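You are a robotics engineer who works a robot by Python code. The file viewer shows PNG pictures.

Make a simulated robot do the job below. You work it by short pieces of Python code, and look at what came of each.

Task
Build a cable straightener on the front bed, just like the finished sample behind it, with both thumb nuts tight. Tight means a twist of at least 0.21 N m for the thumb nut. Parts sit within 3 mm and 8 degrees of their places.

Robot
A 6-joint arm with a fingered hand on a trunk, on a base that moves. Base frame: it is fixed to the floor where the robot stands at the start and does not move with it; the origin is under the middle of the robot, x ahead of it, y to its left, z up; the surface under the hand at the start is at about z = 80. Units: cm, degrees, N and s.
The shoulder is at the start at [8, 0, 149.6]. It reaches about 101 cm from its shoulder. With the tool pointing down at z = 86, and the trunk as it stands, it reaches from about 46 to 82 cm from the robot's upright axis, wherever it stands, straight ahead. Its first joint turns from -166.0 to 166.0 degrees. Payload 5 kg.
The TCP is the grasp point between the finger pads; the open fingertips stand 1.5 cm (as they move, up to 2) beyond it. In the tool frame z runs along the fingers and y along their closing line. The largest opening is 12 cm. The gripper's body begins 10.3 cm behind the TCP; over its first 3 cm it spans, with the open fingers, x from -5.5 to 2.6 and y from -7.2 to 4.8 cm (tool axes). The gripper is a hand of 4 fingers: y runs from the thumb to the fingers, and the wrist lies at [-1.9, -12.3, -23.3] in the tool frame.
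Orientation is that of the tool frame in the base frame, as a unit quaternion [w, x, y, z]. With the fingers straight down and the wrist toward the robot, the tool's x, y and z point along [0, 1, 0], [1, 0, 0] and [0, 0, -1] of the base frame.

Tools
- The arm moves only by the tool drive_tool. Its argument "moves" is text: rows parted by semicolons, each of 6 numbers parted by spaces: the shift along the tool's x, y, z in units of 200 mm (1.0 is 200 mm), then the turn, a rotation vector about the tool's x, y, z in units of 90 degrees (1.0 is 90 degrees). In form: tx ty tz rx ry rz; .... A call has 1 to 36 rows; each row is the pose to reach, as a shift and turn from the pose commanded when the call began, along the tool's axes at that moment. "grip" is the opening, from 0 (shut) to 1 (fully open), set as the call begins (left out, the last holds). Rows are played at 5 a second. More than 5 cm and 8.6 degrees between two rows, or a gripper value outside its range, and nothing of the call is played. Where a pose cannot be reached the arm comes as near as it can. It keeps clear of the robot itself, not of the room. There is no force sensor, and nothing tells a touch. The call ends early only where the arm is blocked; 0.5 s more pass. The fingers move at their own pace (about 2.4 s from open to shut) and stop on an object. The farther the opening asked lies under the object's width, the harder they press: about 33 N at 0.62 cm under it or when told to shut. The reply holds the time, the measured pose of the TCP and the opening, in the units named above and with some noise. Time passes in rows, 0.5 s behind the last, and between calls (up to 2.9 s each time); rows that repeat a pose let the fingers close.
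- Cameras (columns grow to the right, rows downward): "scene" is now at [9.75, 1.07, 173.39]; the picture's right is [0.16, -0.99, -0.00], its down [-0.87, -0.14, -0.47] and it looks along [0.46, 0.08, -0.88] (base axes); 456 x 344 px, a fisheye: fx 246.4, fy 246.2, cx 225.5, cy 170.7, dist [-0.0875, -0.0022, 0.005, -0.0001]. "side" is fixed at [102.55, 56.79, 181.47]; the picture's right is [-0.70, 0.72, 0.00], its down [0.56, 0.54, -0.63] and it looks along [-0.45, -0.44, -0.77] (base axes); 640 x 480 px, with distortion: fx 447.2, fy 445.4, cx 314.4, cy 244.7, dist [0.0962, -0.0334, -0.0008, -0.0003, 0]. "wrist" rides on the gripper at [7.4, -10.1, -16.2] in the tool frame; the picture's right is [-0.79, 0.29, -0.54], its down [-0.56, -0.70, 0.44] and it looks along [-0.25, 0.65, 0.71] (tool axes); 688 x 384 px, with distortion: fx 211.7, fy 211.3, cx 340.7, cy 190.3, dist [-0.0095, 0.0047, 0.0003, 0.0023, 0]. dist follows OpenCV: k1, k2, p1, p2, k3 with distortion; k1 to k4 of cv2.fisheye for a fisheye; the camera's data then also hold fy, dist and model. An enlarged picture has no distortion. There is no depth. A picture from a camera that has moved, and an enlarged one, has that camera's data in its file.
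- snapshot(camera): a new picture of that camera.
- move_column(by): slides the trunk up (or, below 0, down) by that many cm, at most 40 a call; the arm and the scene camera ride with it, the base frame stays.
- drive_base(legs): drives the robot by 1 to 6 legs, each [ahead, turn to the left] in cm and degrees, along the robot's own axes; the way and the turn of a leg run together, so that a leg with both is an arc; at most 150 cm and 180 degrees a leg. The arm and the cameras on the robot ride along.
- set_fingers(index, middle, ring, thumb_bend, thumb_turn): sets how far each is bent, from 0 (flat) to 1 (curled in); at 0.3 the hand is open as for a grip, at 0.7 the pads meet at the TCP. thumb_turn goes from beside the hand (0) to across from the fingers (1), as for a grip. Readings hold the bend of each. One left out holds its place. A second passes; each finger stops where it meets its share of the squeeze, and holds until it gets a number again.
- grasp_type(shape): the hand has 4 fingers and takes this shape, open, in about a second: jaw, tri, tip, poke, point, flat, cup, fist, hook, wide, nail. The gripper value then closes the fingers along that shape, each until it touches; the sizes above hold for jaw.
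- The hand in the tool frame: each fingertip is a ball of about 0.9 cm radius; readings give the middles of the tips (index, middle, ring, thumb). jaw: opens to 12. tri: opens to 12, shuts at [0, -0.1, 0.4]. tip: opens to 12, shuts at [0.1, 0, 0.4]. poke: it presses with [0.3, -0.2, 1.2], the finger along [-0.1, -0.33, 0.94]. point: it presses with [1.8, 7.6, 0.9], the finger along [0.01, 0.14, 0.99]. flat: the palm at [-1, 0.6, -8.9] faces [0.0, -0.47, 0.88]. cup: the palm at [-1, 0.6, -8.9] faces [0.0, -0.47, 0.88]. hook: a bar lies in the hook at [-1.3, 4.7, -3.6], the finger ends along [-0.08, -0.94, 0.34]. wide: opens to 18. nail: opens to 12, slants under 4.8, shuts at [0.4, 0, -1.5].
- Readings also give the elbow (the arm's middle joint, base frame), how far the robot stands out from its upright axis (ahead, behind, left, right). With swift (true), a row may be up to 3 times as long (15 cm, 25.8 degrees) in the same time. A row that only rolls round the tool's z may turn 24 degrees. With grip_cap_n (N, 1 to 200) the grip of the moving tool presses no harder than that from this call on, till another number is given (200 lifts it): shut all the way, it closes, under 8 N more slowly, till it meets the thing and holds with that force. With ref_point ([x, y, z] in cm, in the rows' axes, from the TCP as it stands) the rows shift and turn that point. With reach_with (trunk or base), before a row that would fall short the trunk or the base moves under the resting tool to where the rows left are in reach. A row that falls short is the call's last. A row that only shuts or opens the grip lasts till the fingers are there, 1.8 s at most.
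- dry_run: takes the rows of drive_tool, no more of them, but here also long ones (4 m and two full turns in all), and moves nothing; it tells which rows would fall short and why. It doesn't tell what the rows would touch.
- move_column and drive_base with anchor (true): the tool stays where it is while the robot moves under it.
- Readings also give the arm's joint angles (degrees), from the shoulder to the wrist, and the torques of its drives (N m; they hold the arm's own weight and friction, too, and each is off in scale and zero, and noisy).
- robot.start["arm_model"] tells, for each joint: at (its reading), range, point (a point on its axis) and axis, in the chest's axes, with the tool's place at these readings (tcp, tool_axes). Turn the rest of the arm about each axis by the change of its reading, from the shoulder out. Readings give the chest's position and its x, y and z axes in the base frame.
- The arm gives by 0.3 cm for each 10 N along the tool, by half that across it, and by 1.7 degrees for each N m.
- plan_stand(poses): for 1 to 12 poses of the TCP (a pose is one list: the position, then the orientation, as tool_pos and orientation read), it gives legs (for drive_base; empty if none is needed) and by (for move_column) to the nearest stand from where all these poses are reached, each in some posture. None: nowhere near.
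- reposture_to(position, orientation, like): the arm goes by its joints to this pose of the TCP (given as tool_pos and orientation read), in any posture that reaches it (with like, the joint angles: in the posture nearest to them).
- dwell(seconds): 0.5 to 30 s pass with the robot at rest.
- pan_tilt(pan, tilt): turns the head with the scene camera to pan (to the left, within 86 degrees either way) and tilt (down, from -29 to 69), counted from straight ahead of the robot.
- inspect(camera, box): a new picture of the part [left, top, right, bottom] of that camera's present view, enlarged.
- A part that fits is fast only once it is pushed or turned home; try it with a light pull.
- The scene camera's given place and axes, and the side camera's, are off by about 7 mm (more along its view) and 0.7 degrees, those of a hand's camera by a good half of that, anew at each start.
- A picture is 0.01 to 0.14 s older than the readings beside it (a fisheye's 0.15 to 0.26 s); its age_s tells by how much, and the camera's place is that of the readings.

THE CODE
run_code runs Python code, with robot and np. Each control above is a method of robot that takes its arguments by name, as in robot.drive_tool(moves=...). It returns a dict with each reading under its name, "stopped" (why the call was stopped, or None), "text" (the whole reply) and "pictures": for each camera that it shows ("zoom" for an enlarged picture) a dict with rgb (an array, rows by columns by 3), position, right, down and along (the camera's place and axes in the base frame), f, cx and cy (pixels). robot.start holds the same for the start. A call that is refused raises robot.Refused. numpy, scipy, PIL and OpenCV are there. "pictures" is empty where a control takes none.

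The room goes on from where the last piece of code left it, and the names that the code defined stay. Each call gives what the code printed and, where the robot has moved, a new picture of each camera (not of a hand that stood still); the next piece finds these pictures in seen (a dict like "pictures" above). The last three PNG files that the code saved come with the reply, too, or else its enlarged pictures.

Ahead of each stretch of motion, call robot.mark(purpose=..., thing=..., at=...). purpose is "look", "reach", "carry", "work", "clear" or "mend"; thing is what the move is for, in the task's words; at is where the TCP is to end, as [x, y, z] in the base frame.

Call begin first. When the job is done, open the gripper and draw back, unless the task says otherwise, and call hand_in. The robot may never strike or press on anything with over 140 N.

Request:
begin()

```text
The code runs in /workdir/runs/start0.
time_s: 0.0
tool_pos: [68.32, -21.09, 108.6]
orientation: [0.0, 0.707, 0.707, -0.001]
opening: 11.98
shape: jaw
bend: [0.3, 0.3, 0.3, 0.3, 0.97]
fingertips: [[0.75, 6.79, 0.41], [-1.41, 6.92, 0.45], [-3.61, 6.91, 0.04], [-0.03, -6.87, 0.15]]
joint angles: [25.7, 28.9, 0.0, 95.7, 15.1, -90.4, -20.9]
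joint torques: [0.67, 22.39, -1.0, 9.72, 0.68, 1.48, 0.18]
elbow: [28.99, -10.02, 115.73]
trunk travel left (down, up): [-77.5, 6.5]
robot x, y, heading: [-0.07, -0.18, -0.1]
stands out: [77.5, 29.6, 33.8, 33.8]
chest position: [-0.04, -0.02, 149.61]
chest axes: [[1.0, 0.0, -0.0001], [0.0, 1.0, 0.0001], [0.0001, -0.0001, 1.0]]
head pan, tilt: [9.2, 61.9]
at 0 s; pictures: scene, wrist, side
```

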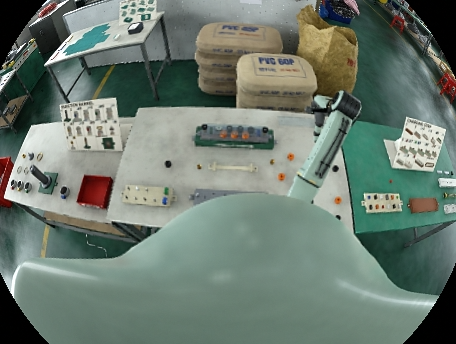

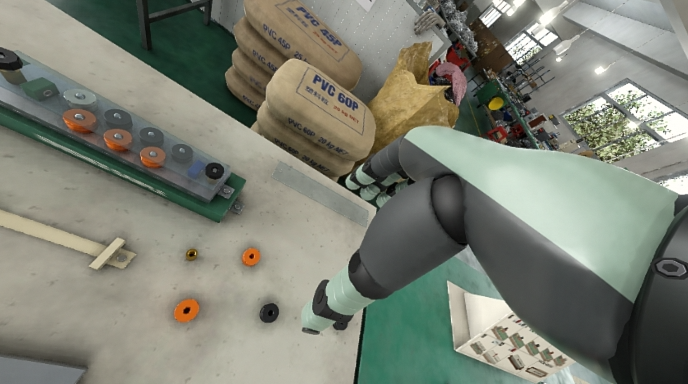

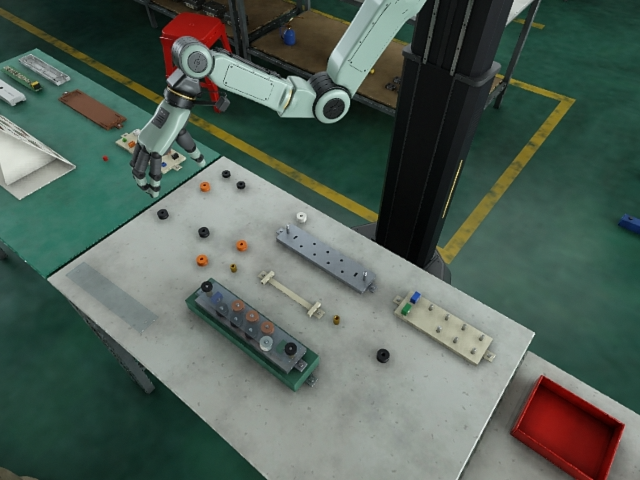

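```python
import json
print({k:v for k,v in robot.start.items() if k not in ('pictures','text')})
from PIL import Image
def save(p,name):
    Image.fromarray(p['rgb']).save(name)
def info(p):
    return {k:(np.round(v,4).tolist() if isinstance(v,(np.ndarray,list,float)) else v) for k,v in p.items() if k!='rgb'}
for k,p in robot.start['pictures'].items(): print(k,info(p))
r=robot.inspect(camera='side',box=[175,265,335,400]); zs1=r['pictures']['zoom']; save(zs1,'a.png'); print(info(zs1), zs1['rgb'].shape)
r=robot.inspect(camera='side',box=[260,200,400,340]); zs2=r['pictures']['zoom']; save(zs2,'b.png')
r=robot.inspect(camera='side',box=[145,160,285,285]); zs3=r['pictures']['zoom']; save(zs3,'c.png')
```

```text
{'stopped': None, 'time_s': 0.0, 'tool_pos': [68.32, -21.09, 108.6], 'orientation': [0.0, 0.707, 0.707, -0.001], 'opening': 11.98, 'shape': 'jaw', 'bend': [0.3, 0.3, 0.3, 0.3, 0.97], 'fingertips': [[0.75, 6.79, 0.41], [-1.41, 6.92, 0.45], [-3.61, 6.91, 0.04], [-0.03, -6.87, 0.15]], 'joint angles': [25.7, 28.9, 0.0, 95.7, 15.1, -90.4, -20.9], 'joint torques': [0.67, 22.39, -1.0, 9.72, 0.68, 1.48, 0.18], 'elbow': [28.99, -10.02, 115.73], 'trunk travel left (down, up)': [-77.5, 6.5], 'robot x, y, heading': [-0.07, -0.18, -0.1], 'stands out': [77.5, 29.6, 33.8, 33.8], 'chest position': [-0.04, -0.02, 149.61], 'chest axes': [[1.0, 0.0, -0.0001], [0.0, 1.0, 0.0001], [0.0001, -0.0001, 1.0]], 'head pan, tilt': [9.2, 61.9], 'arm_model': {'at': [25.65, 28.86, 0.0, 95.69, 15.09, -90.35, -20.89], 'range': [[-164.0, 164.0], [-66.0, 124.0], [0.0, 0.0], [2.0, 147.0], [-164.0, 164.0], [-115.0, 115.0], [-172.0, 172.0]], 'point': [[7.98, 0.01, 10.51], [7.99, 0.01, 0.01], [13.3, -2.54, -10.69], [28.76, -9.97, -33.78], [38.81, -14.79, -30.79], [55.97, -23.03, -17.68], [60.18, -23.03,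 -23.27]], 'axis': [[0.0001, -0.0001, -1.0], [-0.4329, -0.9014, 0.0], [0.0, 0.0, 0.0], [-0.4329, -0.9014, 0.0], [0.7424, -0.3565, 0.5673], [-0.2849, -0.9343, -0.2143], [0.6018, -0.0003, -0.7987]], 'slides': [False, False, False, False, False, False, False], 'tcp': [68.26, -21.1, -40.98], 'tool_axes': [[0.0001, 1.0, -0.0003], [1.0, -0.0001, 0.0], [0.0, -0.0003, -1.0]]}}
scene {'position': [9.75, 1.07, 173.39], 'right': [0.1596, -0.9872, -0.0001], 'down': [-0.8711, -0.1408, -0.4706], 'along': [0.4645, 0.0752, -0.8824], 'f': 246.4, 'cx': 225.5, 'cy': 170.7, 'fy': 246.2, 'dist': [-0.0875, -0.0022, 0.005, -0.0001], 'model': 'fisheye', 'age_s': 0.242}
wrist {'position': [58.27, -13.7, 124.74], 'right': [0.29, -0.7886, 0.5423], 'down': [-0.6999, -0.5612, -0.4418], 'along': [0.6527, -0.2514, -0.7147], 'f': 211.7, 'cx': 340.7, 'cy': 190.3, 'fy': 211.3, 'dist': [-0.0095, 0.0047, 0.0003, 0.0023, 0.0], 'model': 'radial', 'age_s': 0.131}
side {'position': [102.55, 56.79, 181.47], 'right': [-0.6954, 0.7186, 0.0], 'down': [0.5567, 0.5388, -0.6323], 'along': [-0.4543, -0.4397, -0.7747], 'f': 447.2, 'cx': 314.4, 'cy': 244.7, 'fy': 445.4, 'dist': [0.0962, -0.0334, -0.0008, -0.0003, 0.0], 'model': 'radial', 'age_s': 0.12}
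{'position': [102.55, 56.79, 181.47], 'right': [-0.6954, 0.7186, 0.0], 'down': [0.5567, 0.5388, -0.6323], 'along': [-0.4543, -0.4397, -0.7747], 'f': 1601.6, 'cx': 530.4, 'cy': -72.7, 'age_s': 0.12} (480, 640, 3)
at 0 s; pictures: a.png, b.png, c.png
```

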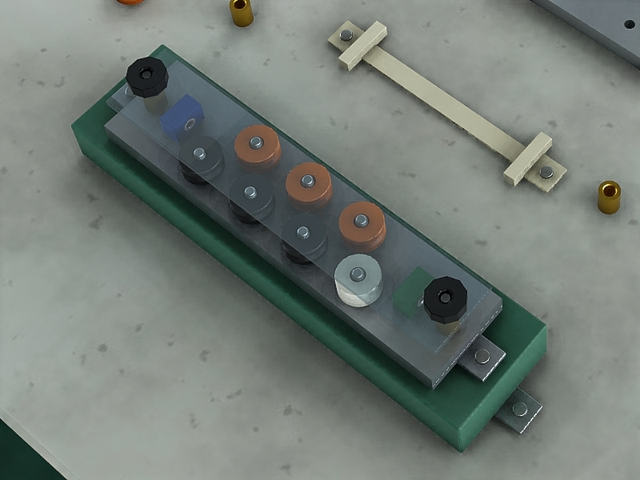

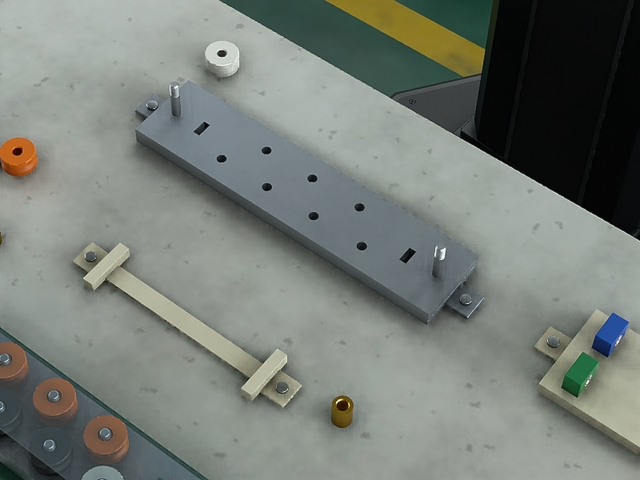

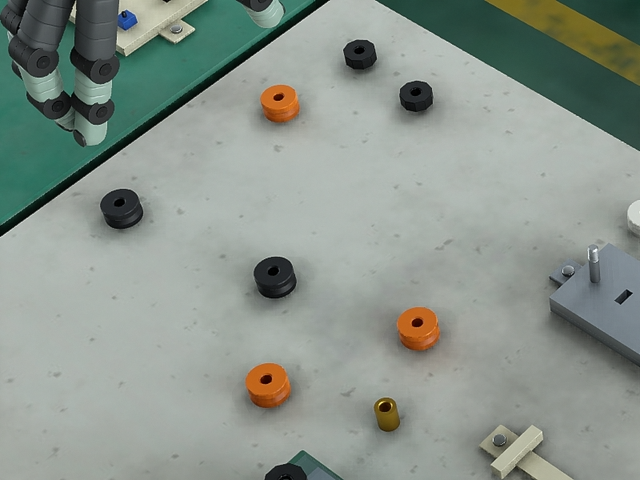

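```python
r=robot.inspect(camera='side',box=[385,280,505,370]); zs4=r['pictures']['zoom']; save(zs4,'a.png')
r=robot.inspect(camera='side',box=[40,240,200,360]); zs5=r['pictures']['zoom']; save(zs5,'b.png')
r=robot.inspect(camera='wrist',box=[0,40,260,230]); zw=r['pictures']['zoom']; save(zw,'c.png'); print(info(zw), zw['rgb'].shape)
```

```text
{'position': [58.27, -13.7, 124.74], 'right': [0.29, -0.7886, 0.5423], 'down': [-0.6999, -0.5612, -0.4418], 'along': [0.6527, -0.2514, -0.7147], 'f': 421.3, 'cx': 706.5, 'cy': 302.3, 'age_s': 0.131} (382, 688, 3)
at 0 s; pictures: a.png, b.png, c.png
```

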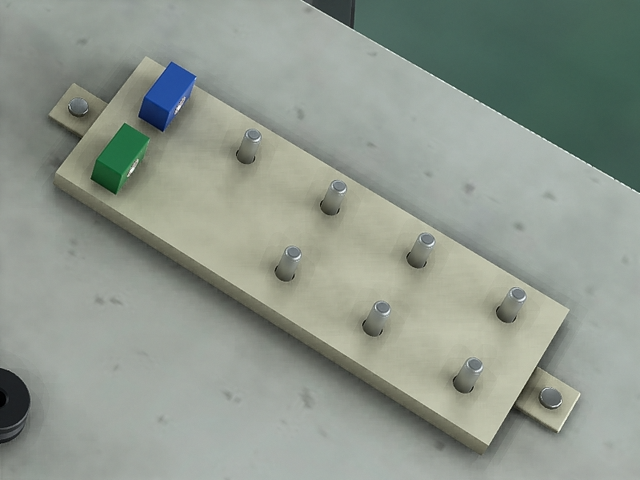

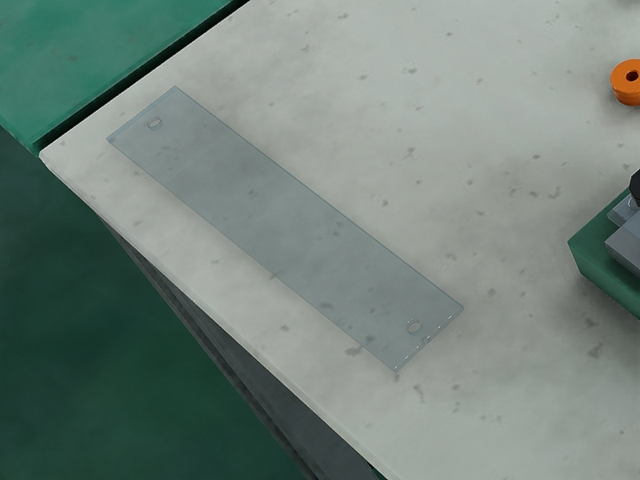

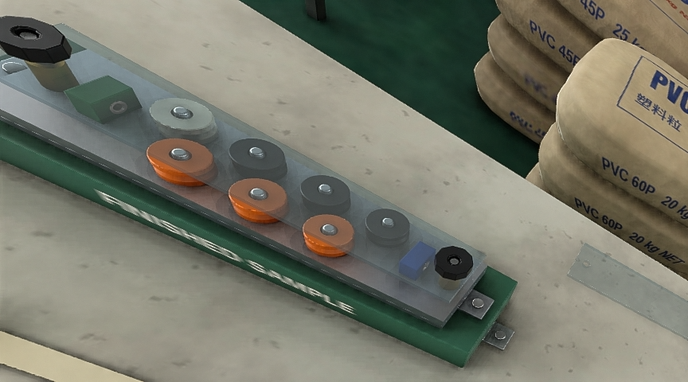

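```python
r=robot.inspect(camera='scene',box=[185,110,285,185]); zc1=r['pictures']['zoom']; save(zc1,'a.png'); print(info(zc1), zc1['rgb'].shape)
r=robot.inspect(camera='scene',box=[110,150,240,230]); zc2=r['pictures']['zoom']; save(zc2,'b.png')
r=robot.inspect(camera='scene',box=[255,100,375,235]); zc3=r['pictures']['zoom']; save(zc3,'c.png')
```

```text
{'position': [9.75, 1.07, 173.39], 'right': [0.1596, -0.9872, -0.0001], 'down': [-0.8711, -0.1408, -0.4706], 'along': [0.4645, 0.0752, -0.8824], 'f': 1071.8, 'cx': 182.7, 'cy': 335.3, 'age_s': 0.242} (456, 456, 3)
at 0 s; pictures: a.png, b.png, c.png
```

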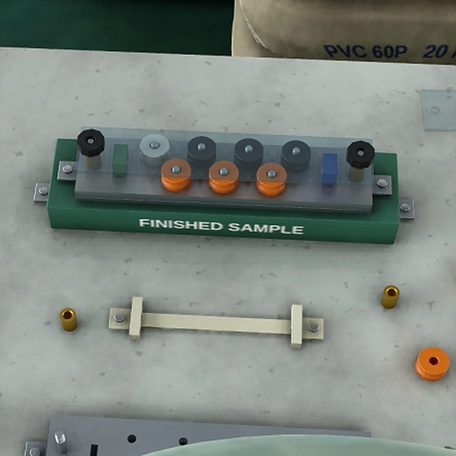

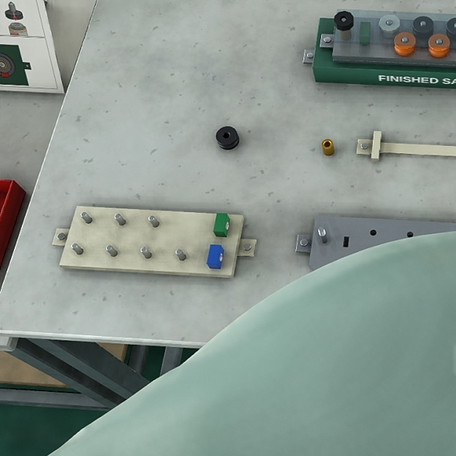

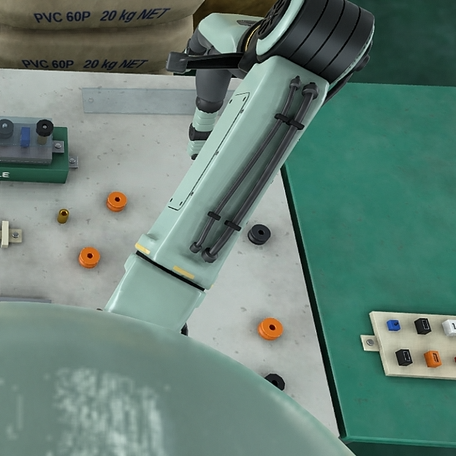

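```python
import cv2, pickle, os
from scipy.spatial.transform import Rotation as Rot
from scipy.optimize import least_squares
def Z(cam,box):
    r=robot.inspect(camera=cam,box=[int(b) for b in box]); p=r['pictures']['zoom']; p['cam']=cam; return p
def up(p,name,s=2,box=None):
    im=p['rgb'] if isinstance(p,dict) else p
    if box is not None: im=im[box[1]:box[3],box[0]:box[2]]
    Image.fromarray(im).resize((int(im.shape[1]*s),int(im.shape[0]*s)),Image.BICUBIC).save(name)
sA=Z('side',[183,272,273,340]); up(sA,'a.png'); print(info(sA))
sB=Z('side',[235,320,325,392]); up(sB,'b.png'); print(info(sB))
wA=Z('wrist',[130,130,250,225]); up(wA,'c.png'); print(info(wA))
```

```text
{'position': [102.55, 56.79, 181.47], 'right': [-0.6954, 0.7186, 0.0], 'down': [0.5567, 0.5388, -0.6323], 'along': [-0.4543, -0.4397, -0.7747], 'f': 3156.1, 'cx': 924.9, 'cy': -192.3, 'age_s': 0.12, 'cam': 'side'}
{'position': [102.55, 56.79, 181.47], 'right': [-0.6954, 0.7186, 0.0], 'down': [0.5567, 0.5388, -0.6323], 'along': [-0.4543, -0.4397, -0.7747], 'f': 3010.6, 'cx': 550.2, 'cy': -506.5, 'age_s': 0.12, 'cam': 'side'}
{'position': [58.27, -13.7, 124.74], 'right': [0.29, -0.7886, 0.5423], 'down': [-0.6999, -0.5612, -0.4418], 'along': [0.6527, -0.2514, -0.7147], 'f': 842.3, 'cx': 949.4, 'cy': 242.8, 'age_s': 0.131, 'cam': 'wrist'}
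at 0 s; pictures: a.png, b.png, c.png
```

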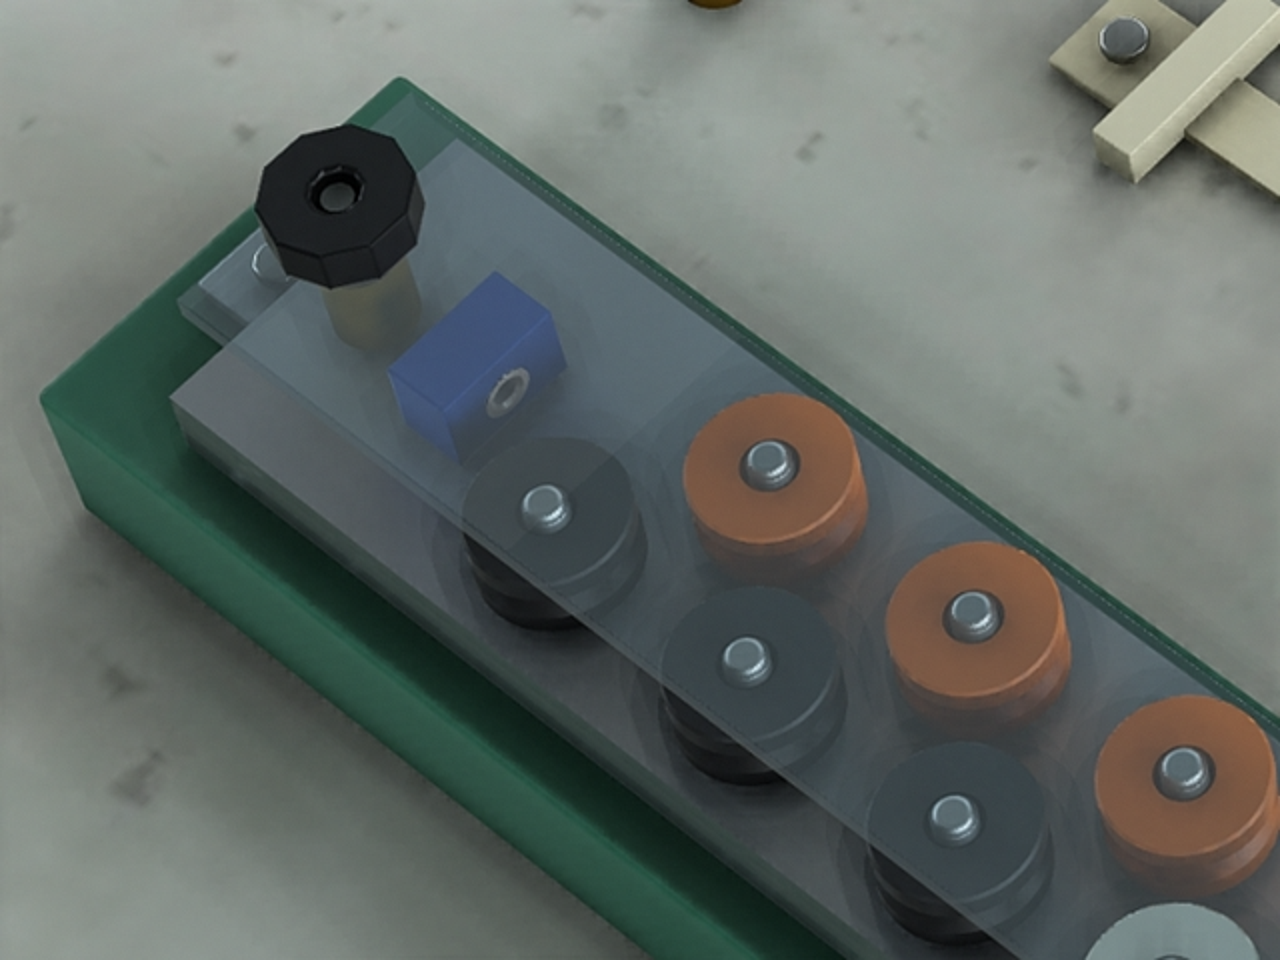

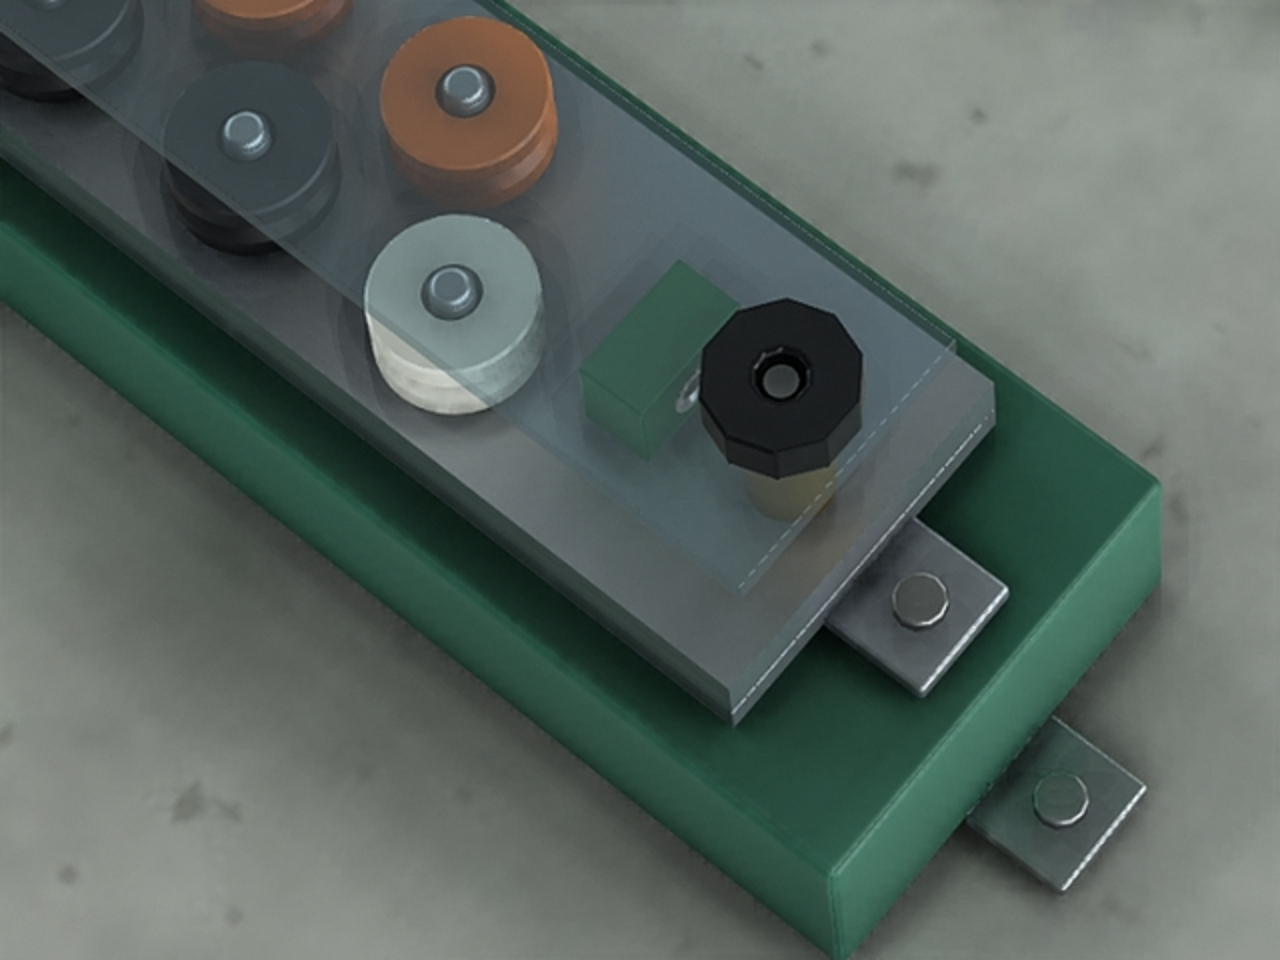

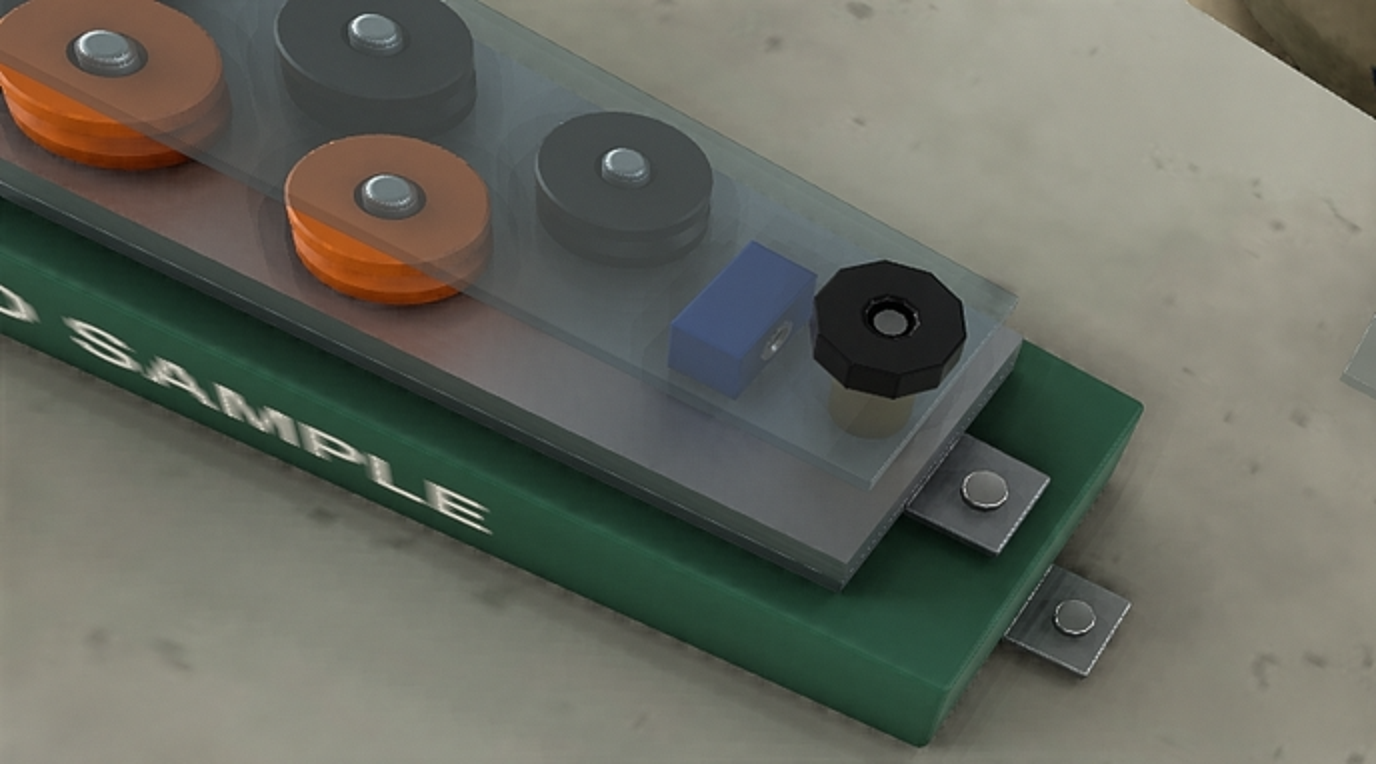

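```python
sC=Z('side',[268,208,348,268]); up(sC,'a.png'); print(info(sC))
sD=Z('side',[308,243,388,303]); up(sD,'b.png'); print(info(sD))
sE=Z('side',[388,283,468,343]); up(sE,'c.png'); print(info(sE))
```

```text
{'position': [102.55, 56.79, 181.47], 'right': [-0.6954, 0.7186, 0.0], 'down': [0.5567, 0.5388, -0.6323], 'along': [-0.4543, -0.4397, -0.7747], 'f': 3563.2, 'cx': 370.6, 'cy': 293.5, 'age_s': 0.12, 'cam': 'side'}
{'position': [102.55, 56.79, 181.47], 'right': [-0.6954, 0.7186, 0.0], 'down': [0.5567, 0.5388, -0.6323], 'along': [-0.4543, -0.4397, -0.7747], 'f': 3567.9, 'cx': 52.7, 'cy': 13.3, 'age_s': 0.12, 'cam': 'side'}
{'position': [102.55, 56.79, 181.47], 'right': [-0.6954, 0.7186, 0.0], 'down': [0.5567, 0.5388, -0.6323], 'along': [-0.4543, -0.4397, -0.7747], 'f': 3577.4, 'cx': -580.5, 'cy': -304.5, 'age_s': 0.12, 'cam': 'side'}
at 0 s; pictures: a.png, b.png, c.png
```

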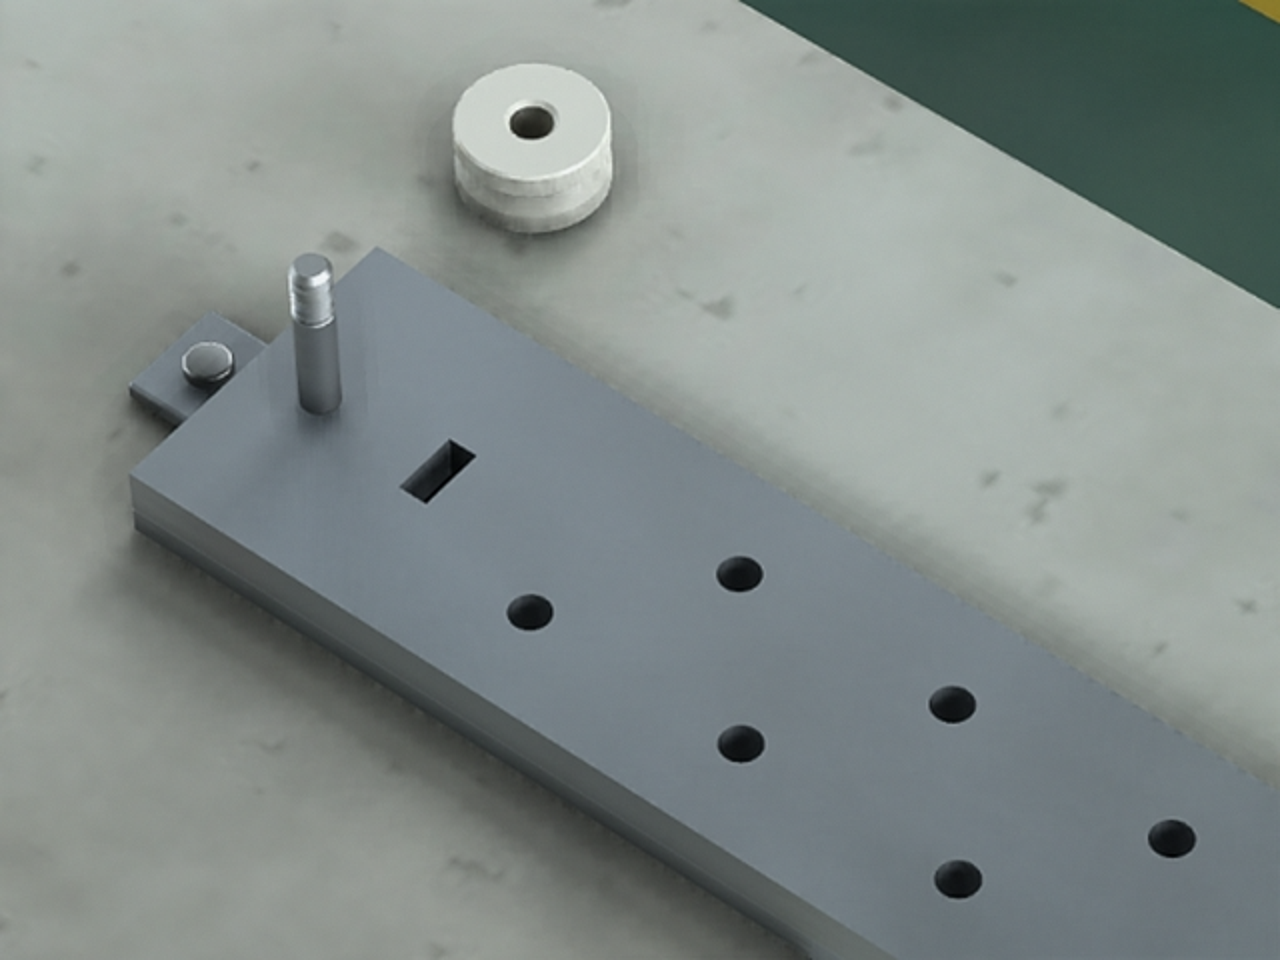

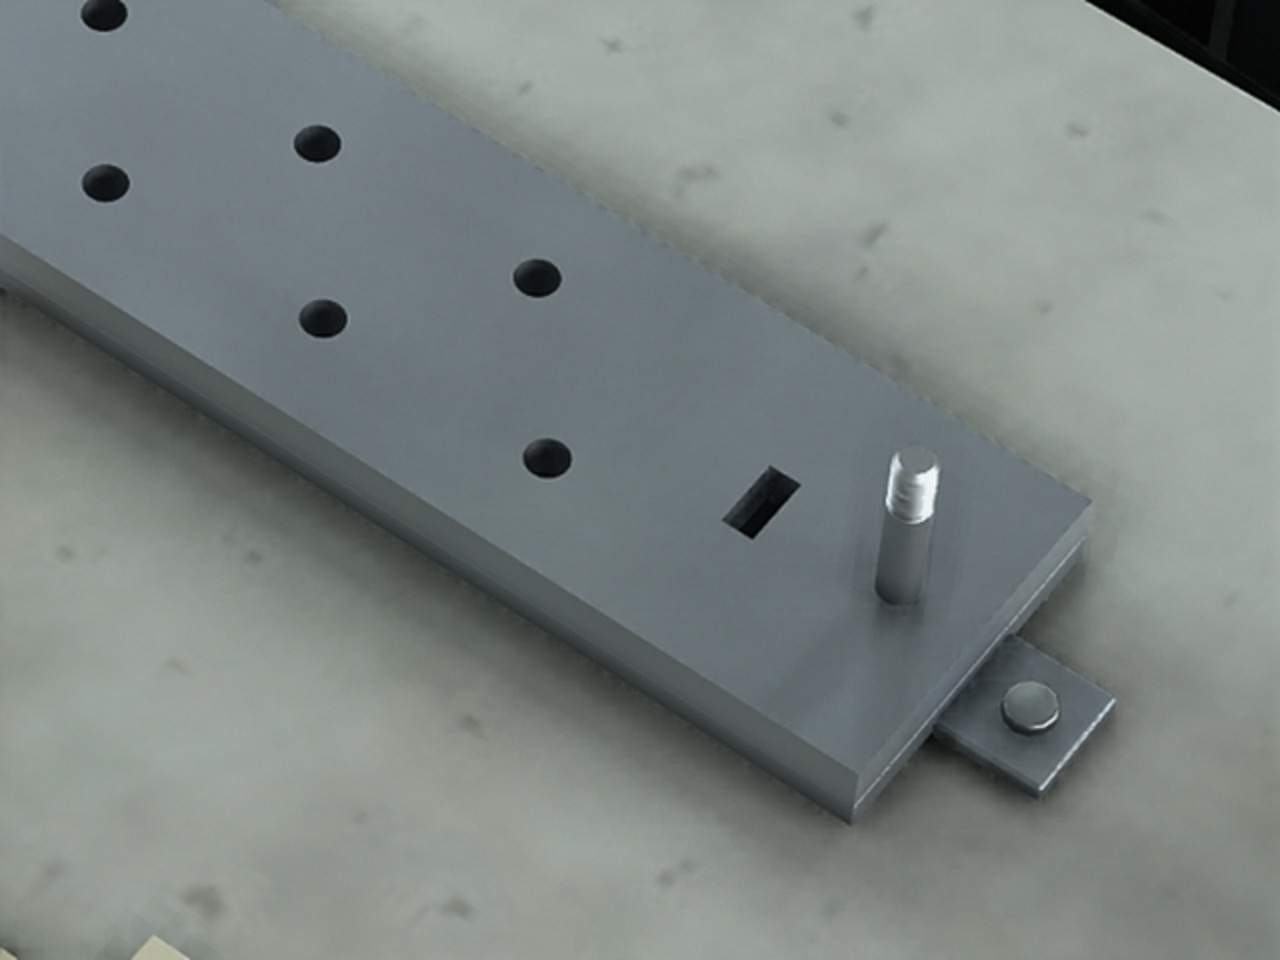

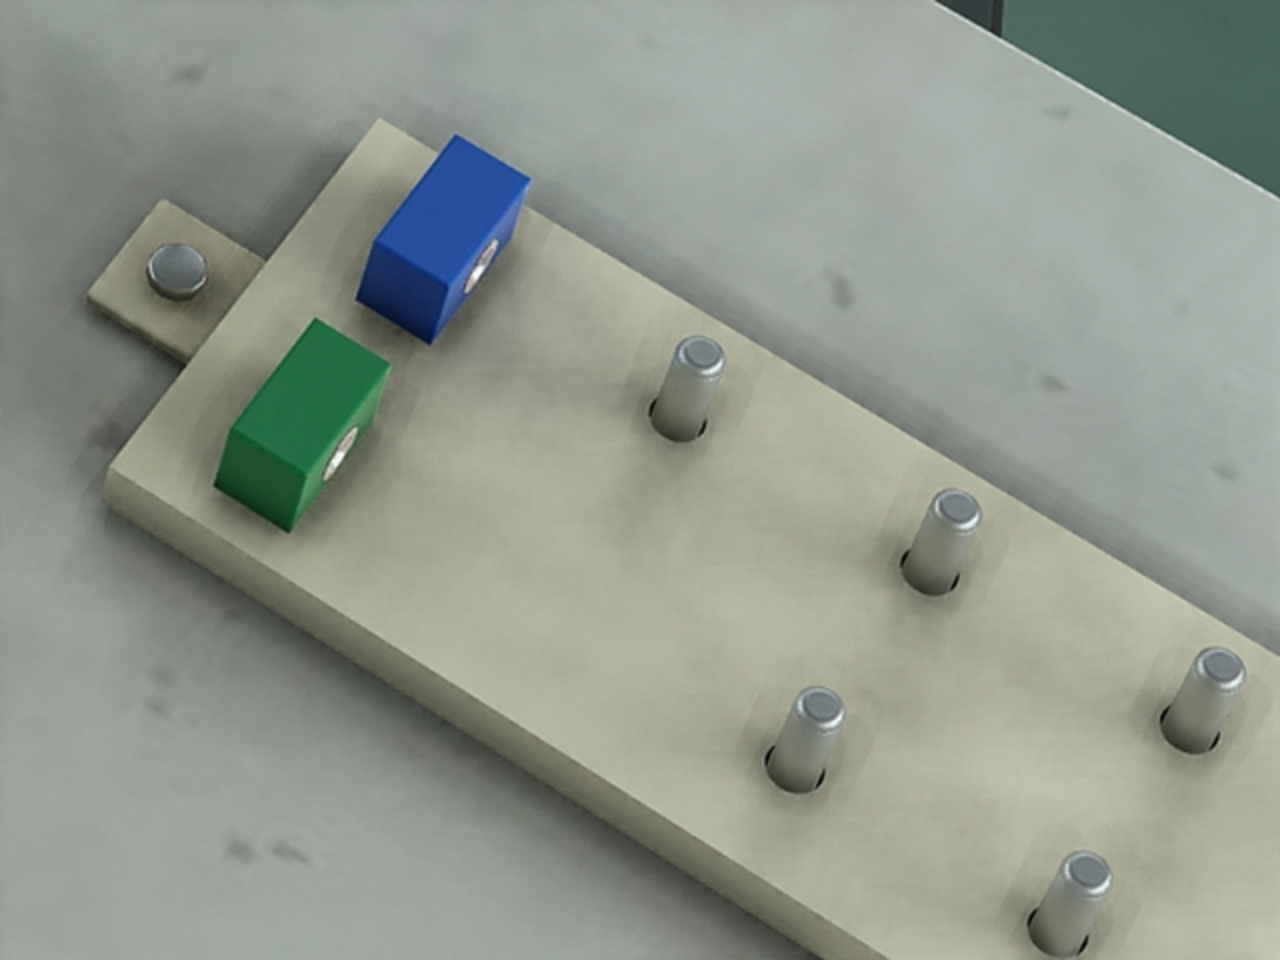

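```python
sF=Z('side',[425,310,505,370]); up(sF,'a.png'); print(info(sF))
sG=Z('side',[190,160,270,220]); up(sG,'b.png'); print(info(sG))
sH=Z('side',[190,222,280,290]); up(sH,'c.png'); print(info(sH))
```

```text
{'position': [102.55, 56.79, 181.47], 'right': [-0.6954, 0.7186, 0.0], 'down': [0.5567, 0.5388, -0.6323], 'along': [-0.4543, -0.4397, -0.7747], 'f': 3587.0, 'cx': -869.8, 'cy': -517.4, 'age_s': 0.12, 'cam': 'side'}
{'position': [102.55, 56.79, 181.47], 'right': [-0.6954, 0.7186, 0.0], 'down': [0.5567, 0.5388, -0.6323], 'along': [-0.4543, -0.4397, -0.7747], 'f': 3577.4, 'cx': 990.5, 'cy': 676.6, 'age_s': 0.12, 'cam': 'side'}
{'position': [102.55, 56.79, 181.47], 'right': [-0.6954, 0.7186, 0.0], 'down': [0.5567, 0.5388, -0.6323], 'along': [-0.4543, -0.4397, -0.7747], 'f': 3148.6, 'cx': 875.5, 'cy': 160.1, 'age_s': 0.12, 'cam': 'side'}
at 0 s; pictures: a.png, b.png, c.png
```

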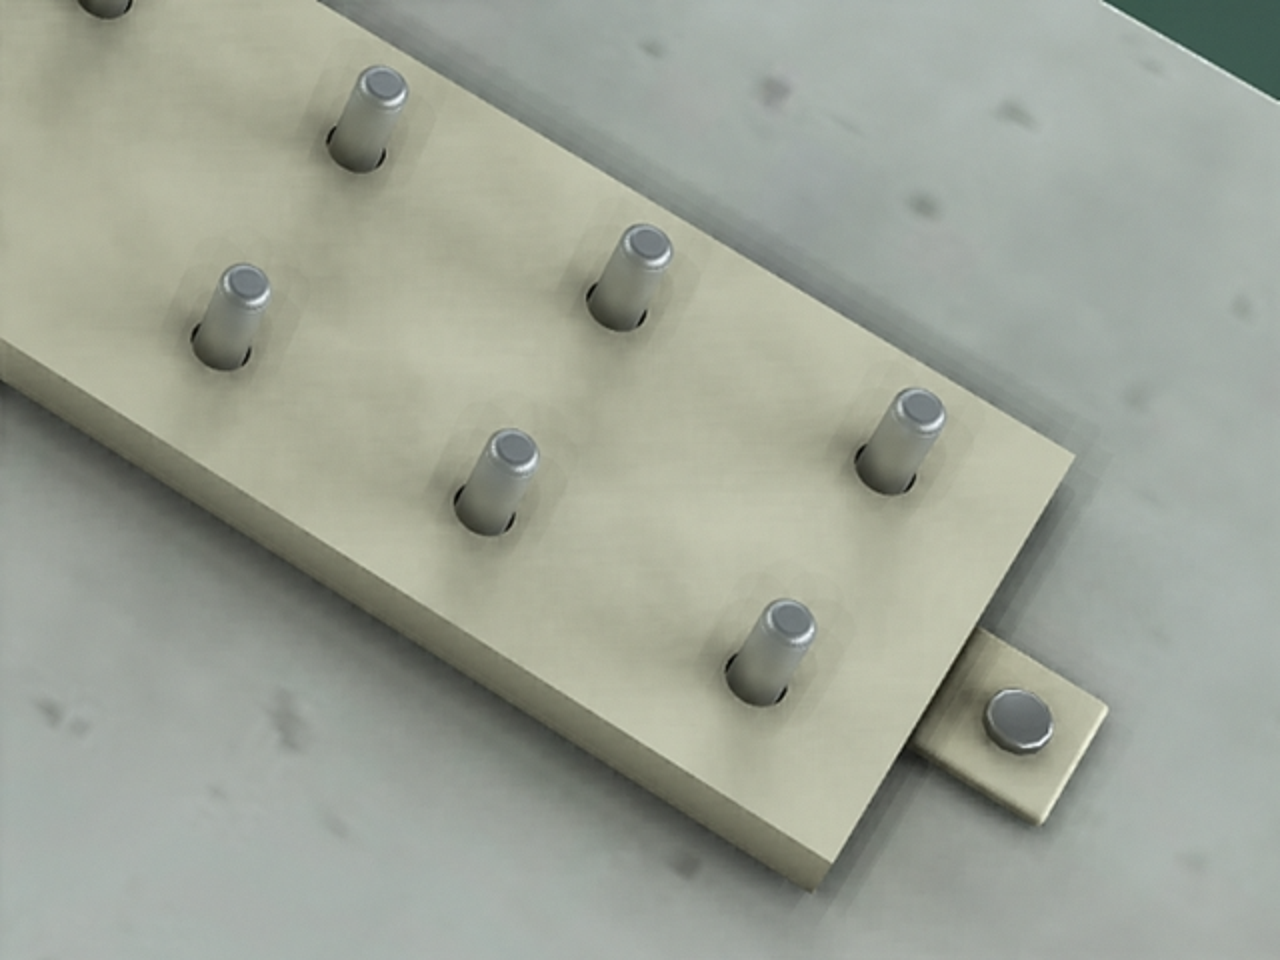

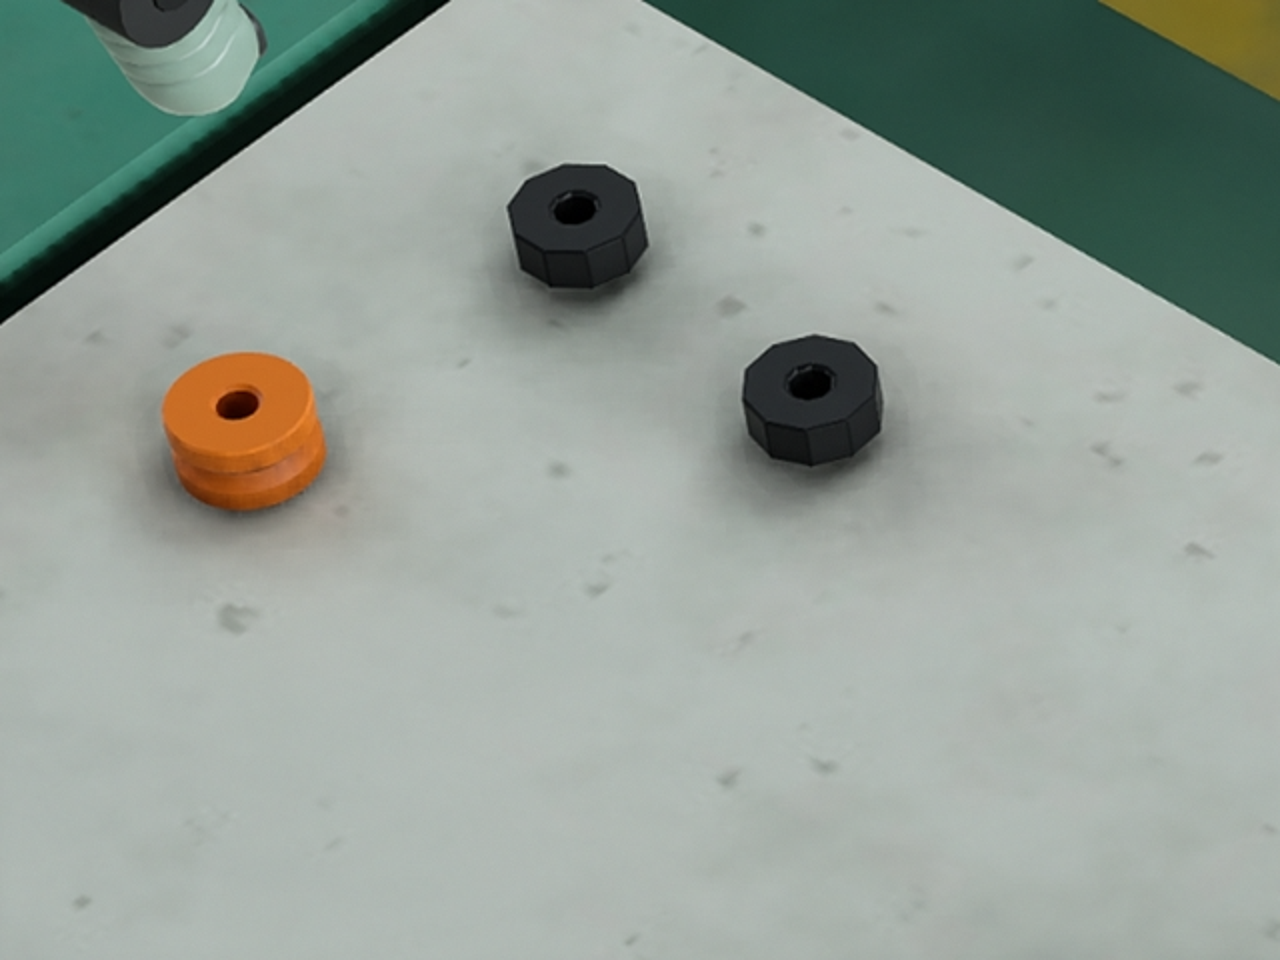

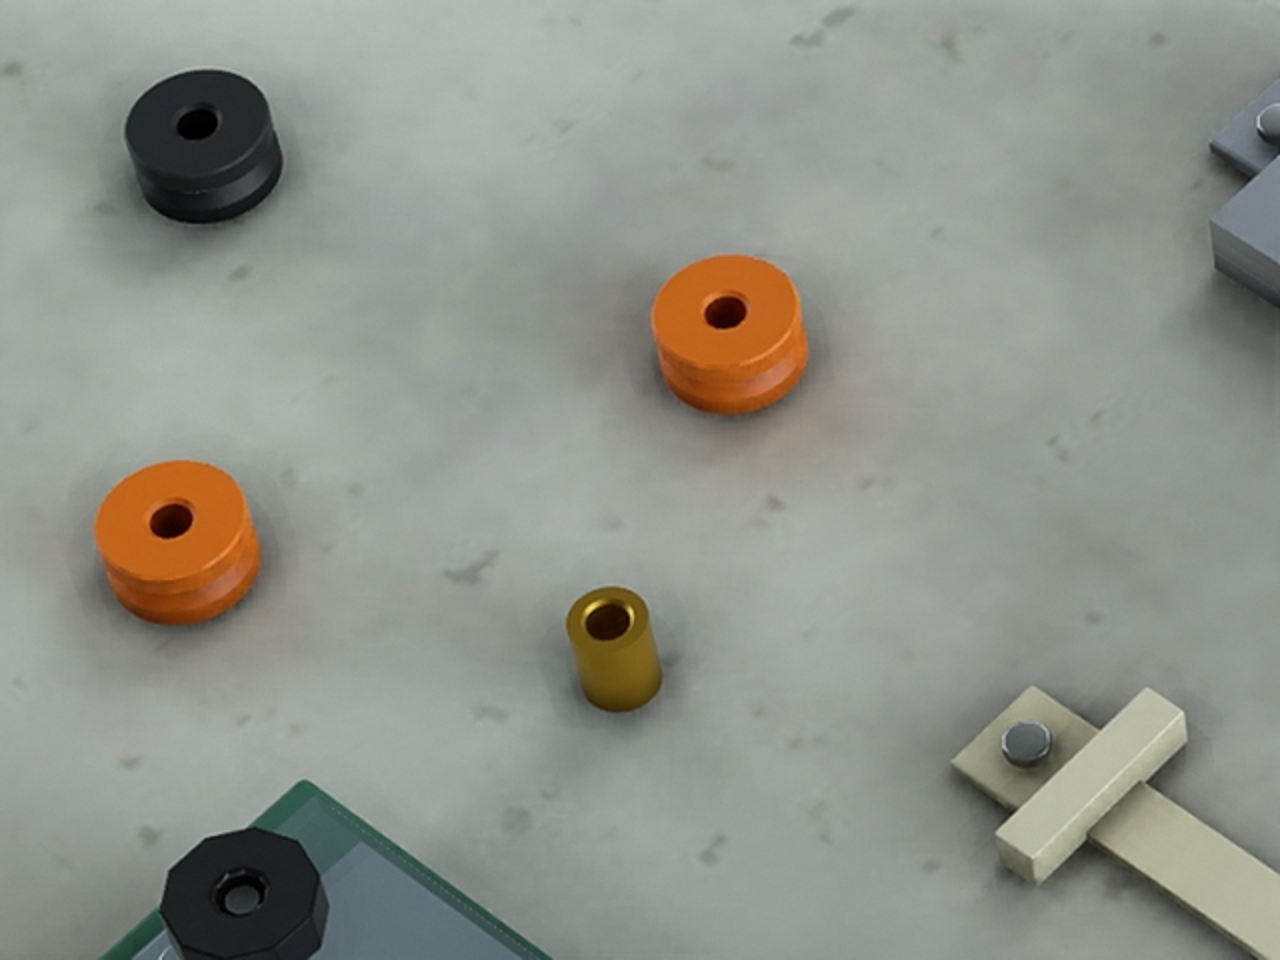

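```python
cA=Z('scene',[186,118,246,178]); up(cA,'a.png',2); print(info(cA))
cB=Z('scene',[240,118,300,178]); up(cB,'b.png',2); print(info(cB))
cC=Z('scene',[117,158,177,218]); up(cC,'c.png',2); print(info(cC))
```

```text
{'position': [9.75, 1.07, 173.39], 'right': [0.1596, -0.9872, -0.0001], 'down': [-0.8711, -0.1408, -0.4706], 'along': [0.4645, 0.0752, -0.8824], 'f': 1701.1, 'cx': 296.0, 'cy': 390.1, 'age_s': 0.242, 'cam': 'scene'}
{'position': [9.75, 1.07, 173.39], 'right': [0.1596, -0.9872, -0.0001], 'down': [-0.8711, -0.1408, -0.4706], 'along': [0.4645, 0.0752, -0.8824], 'f': 1701.1, 'cx': -95.8, 'cy': 395.0, 'age_s': 0.242, 'cam': 'scene'}
{'position': [9.75, 1.07, 173.39], 'right': [0.1596, -0.9872, -0.0001], 'down': [-0.8711, -0.1408, -0.4706], 'along': [0.4645, 0.0752, -0.8824], 'f': 1575.7, 'cx': 771.9, 'cy': 103.8, 'age_s': 0.242, 'cam': 'scene'}
at 0 s; pictures: a.png, b.png, c.png
```

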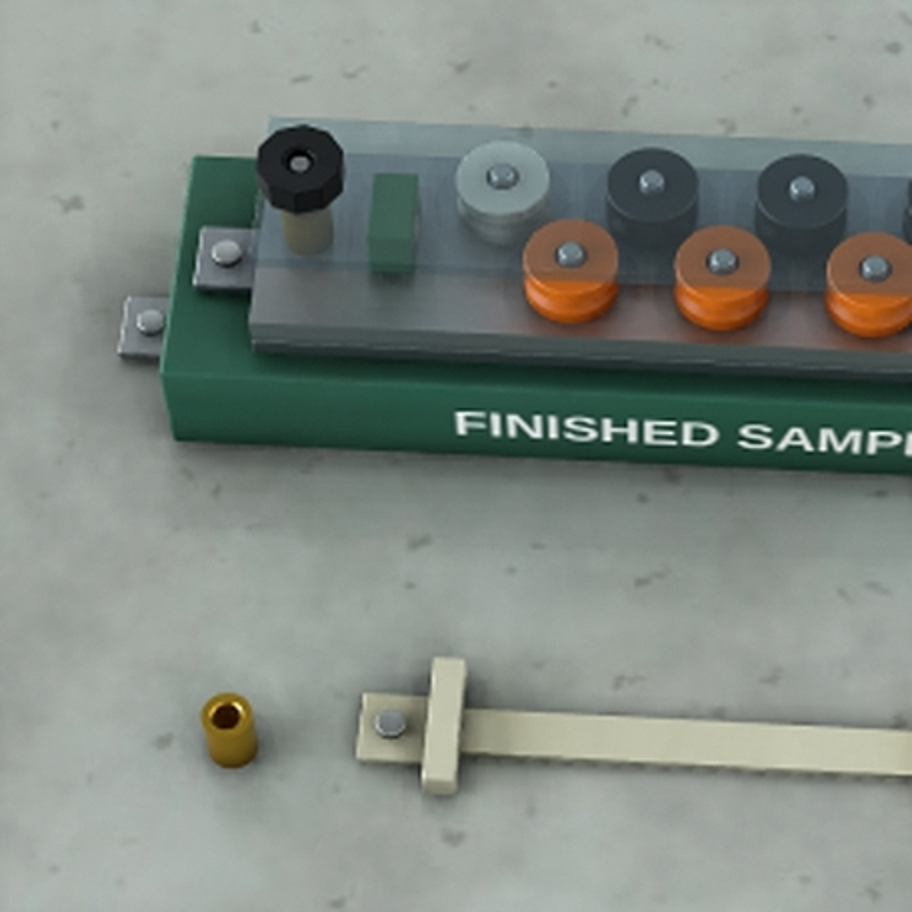

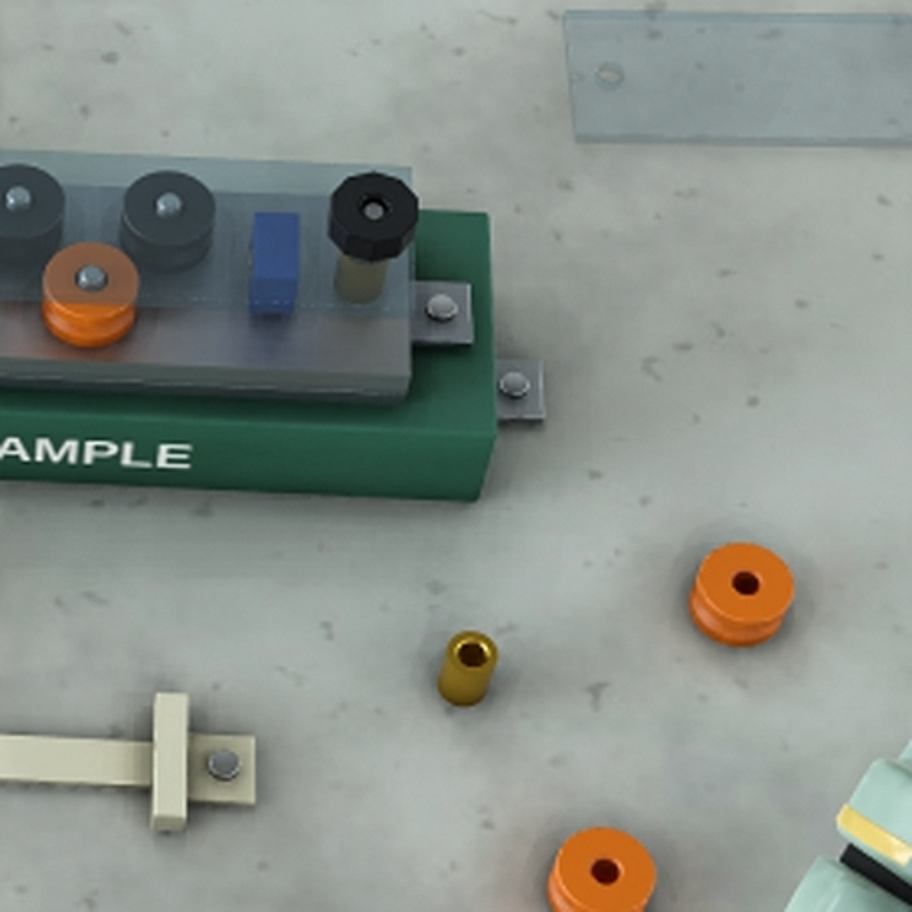

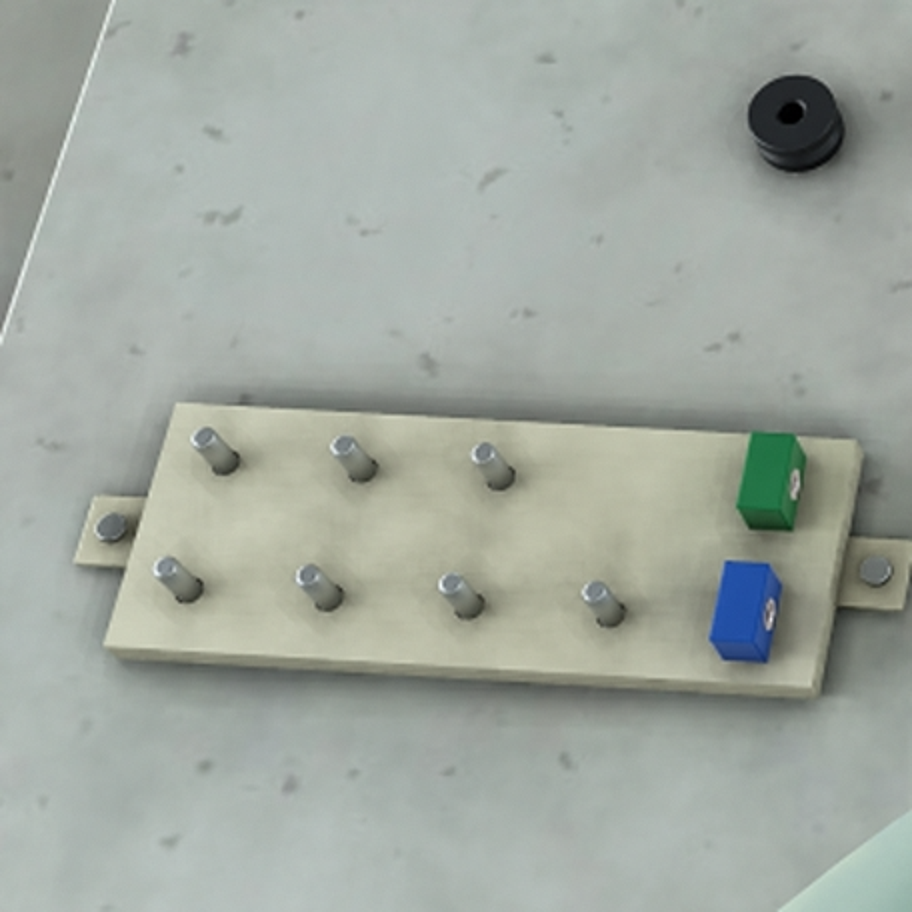

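```python
cD=Z('scene',[160,152,220,212]); up(cD,'a.png',2); print(info(cD))
wB=Z('wrist',[70,225,290,345]); up(wB,'b.png',2); print(info(wB))
wC=Z('wrist',[240,140,400,240]); up(wC,'c.png',2); print(info(wC))
```

```text
{'position': [9.75, 1.07, 173.39], 'right': [0.1596, -0.9872, -0.0001], 'down': [-0.8711, -0.1408, -0.4706], 'along': [0.4645, 0.0752, -0.8824], 'f': 1701.1, 'cx': 483.3, 'cy': 145.4, 'age_s': 0.242, 'cam': 'scene'}
{'position': [58.27, -13.7, 124.74], 'right': [0.29, -0.7886, 0.5423], 'down': [-0.6999, -0.5612, -0.4418], 'along': [0.6527, -0.2514, -0.7147], 'f': 653.4, 'cx': 844.8, 'cy': -103.7, 'age_s': 0.131, 'cam': 'wrist'}
{'position': [58.27, -13.7, 124.74], 'right': [0.29, -0.7886, 0.5423], 'down': [-0.6999, -0.5612, -0.4418], 'along': [0.6527, -0.2514, -0.7147], 'f': 804.5, 'cx': 423.8, 'cy': 192.3, 'age_s': 0.131, 'cam': 'wrist'}
at 0 s; pictures: a.png, b.png, c.png
```

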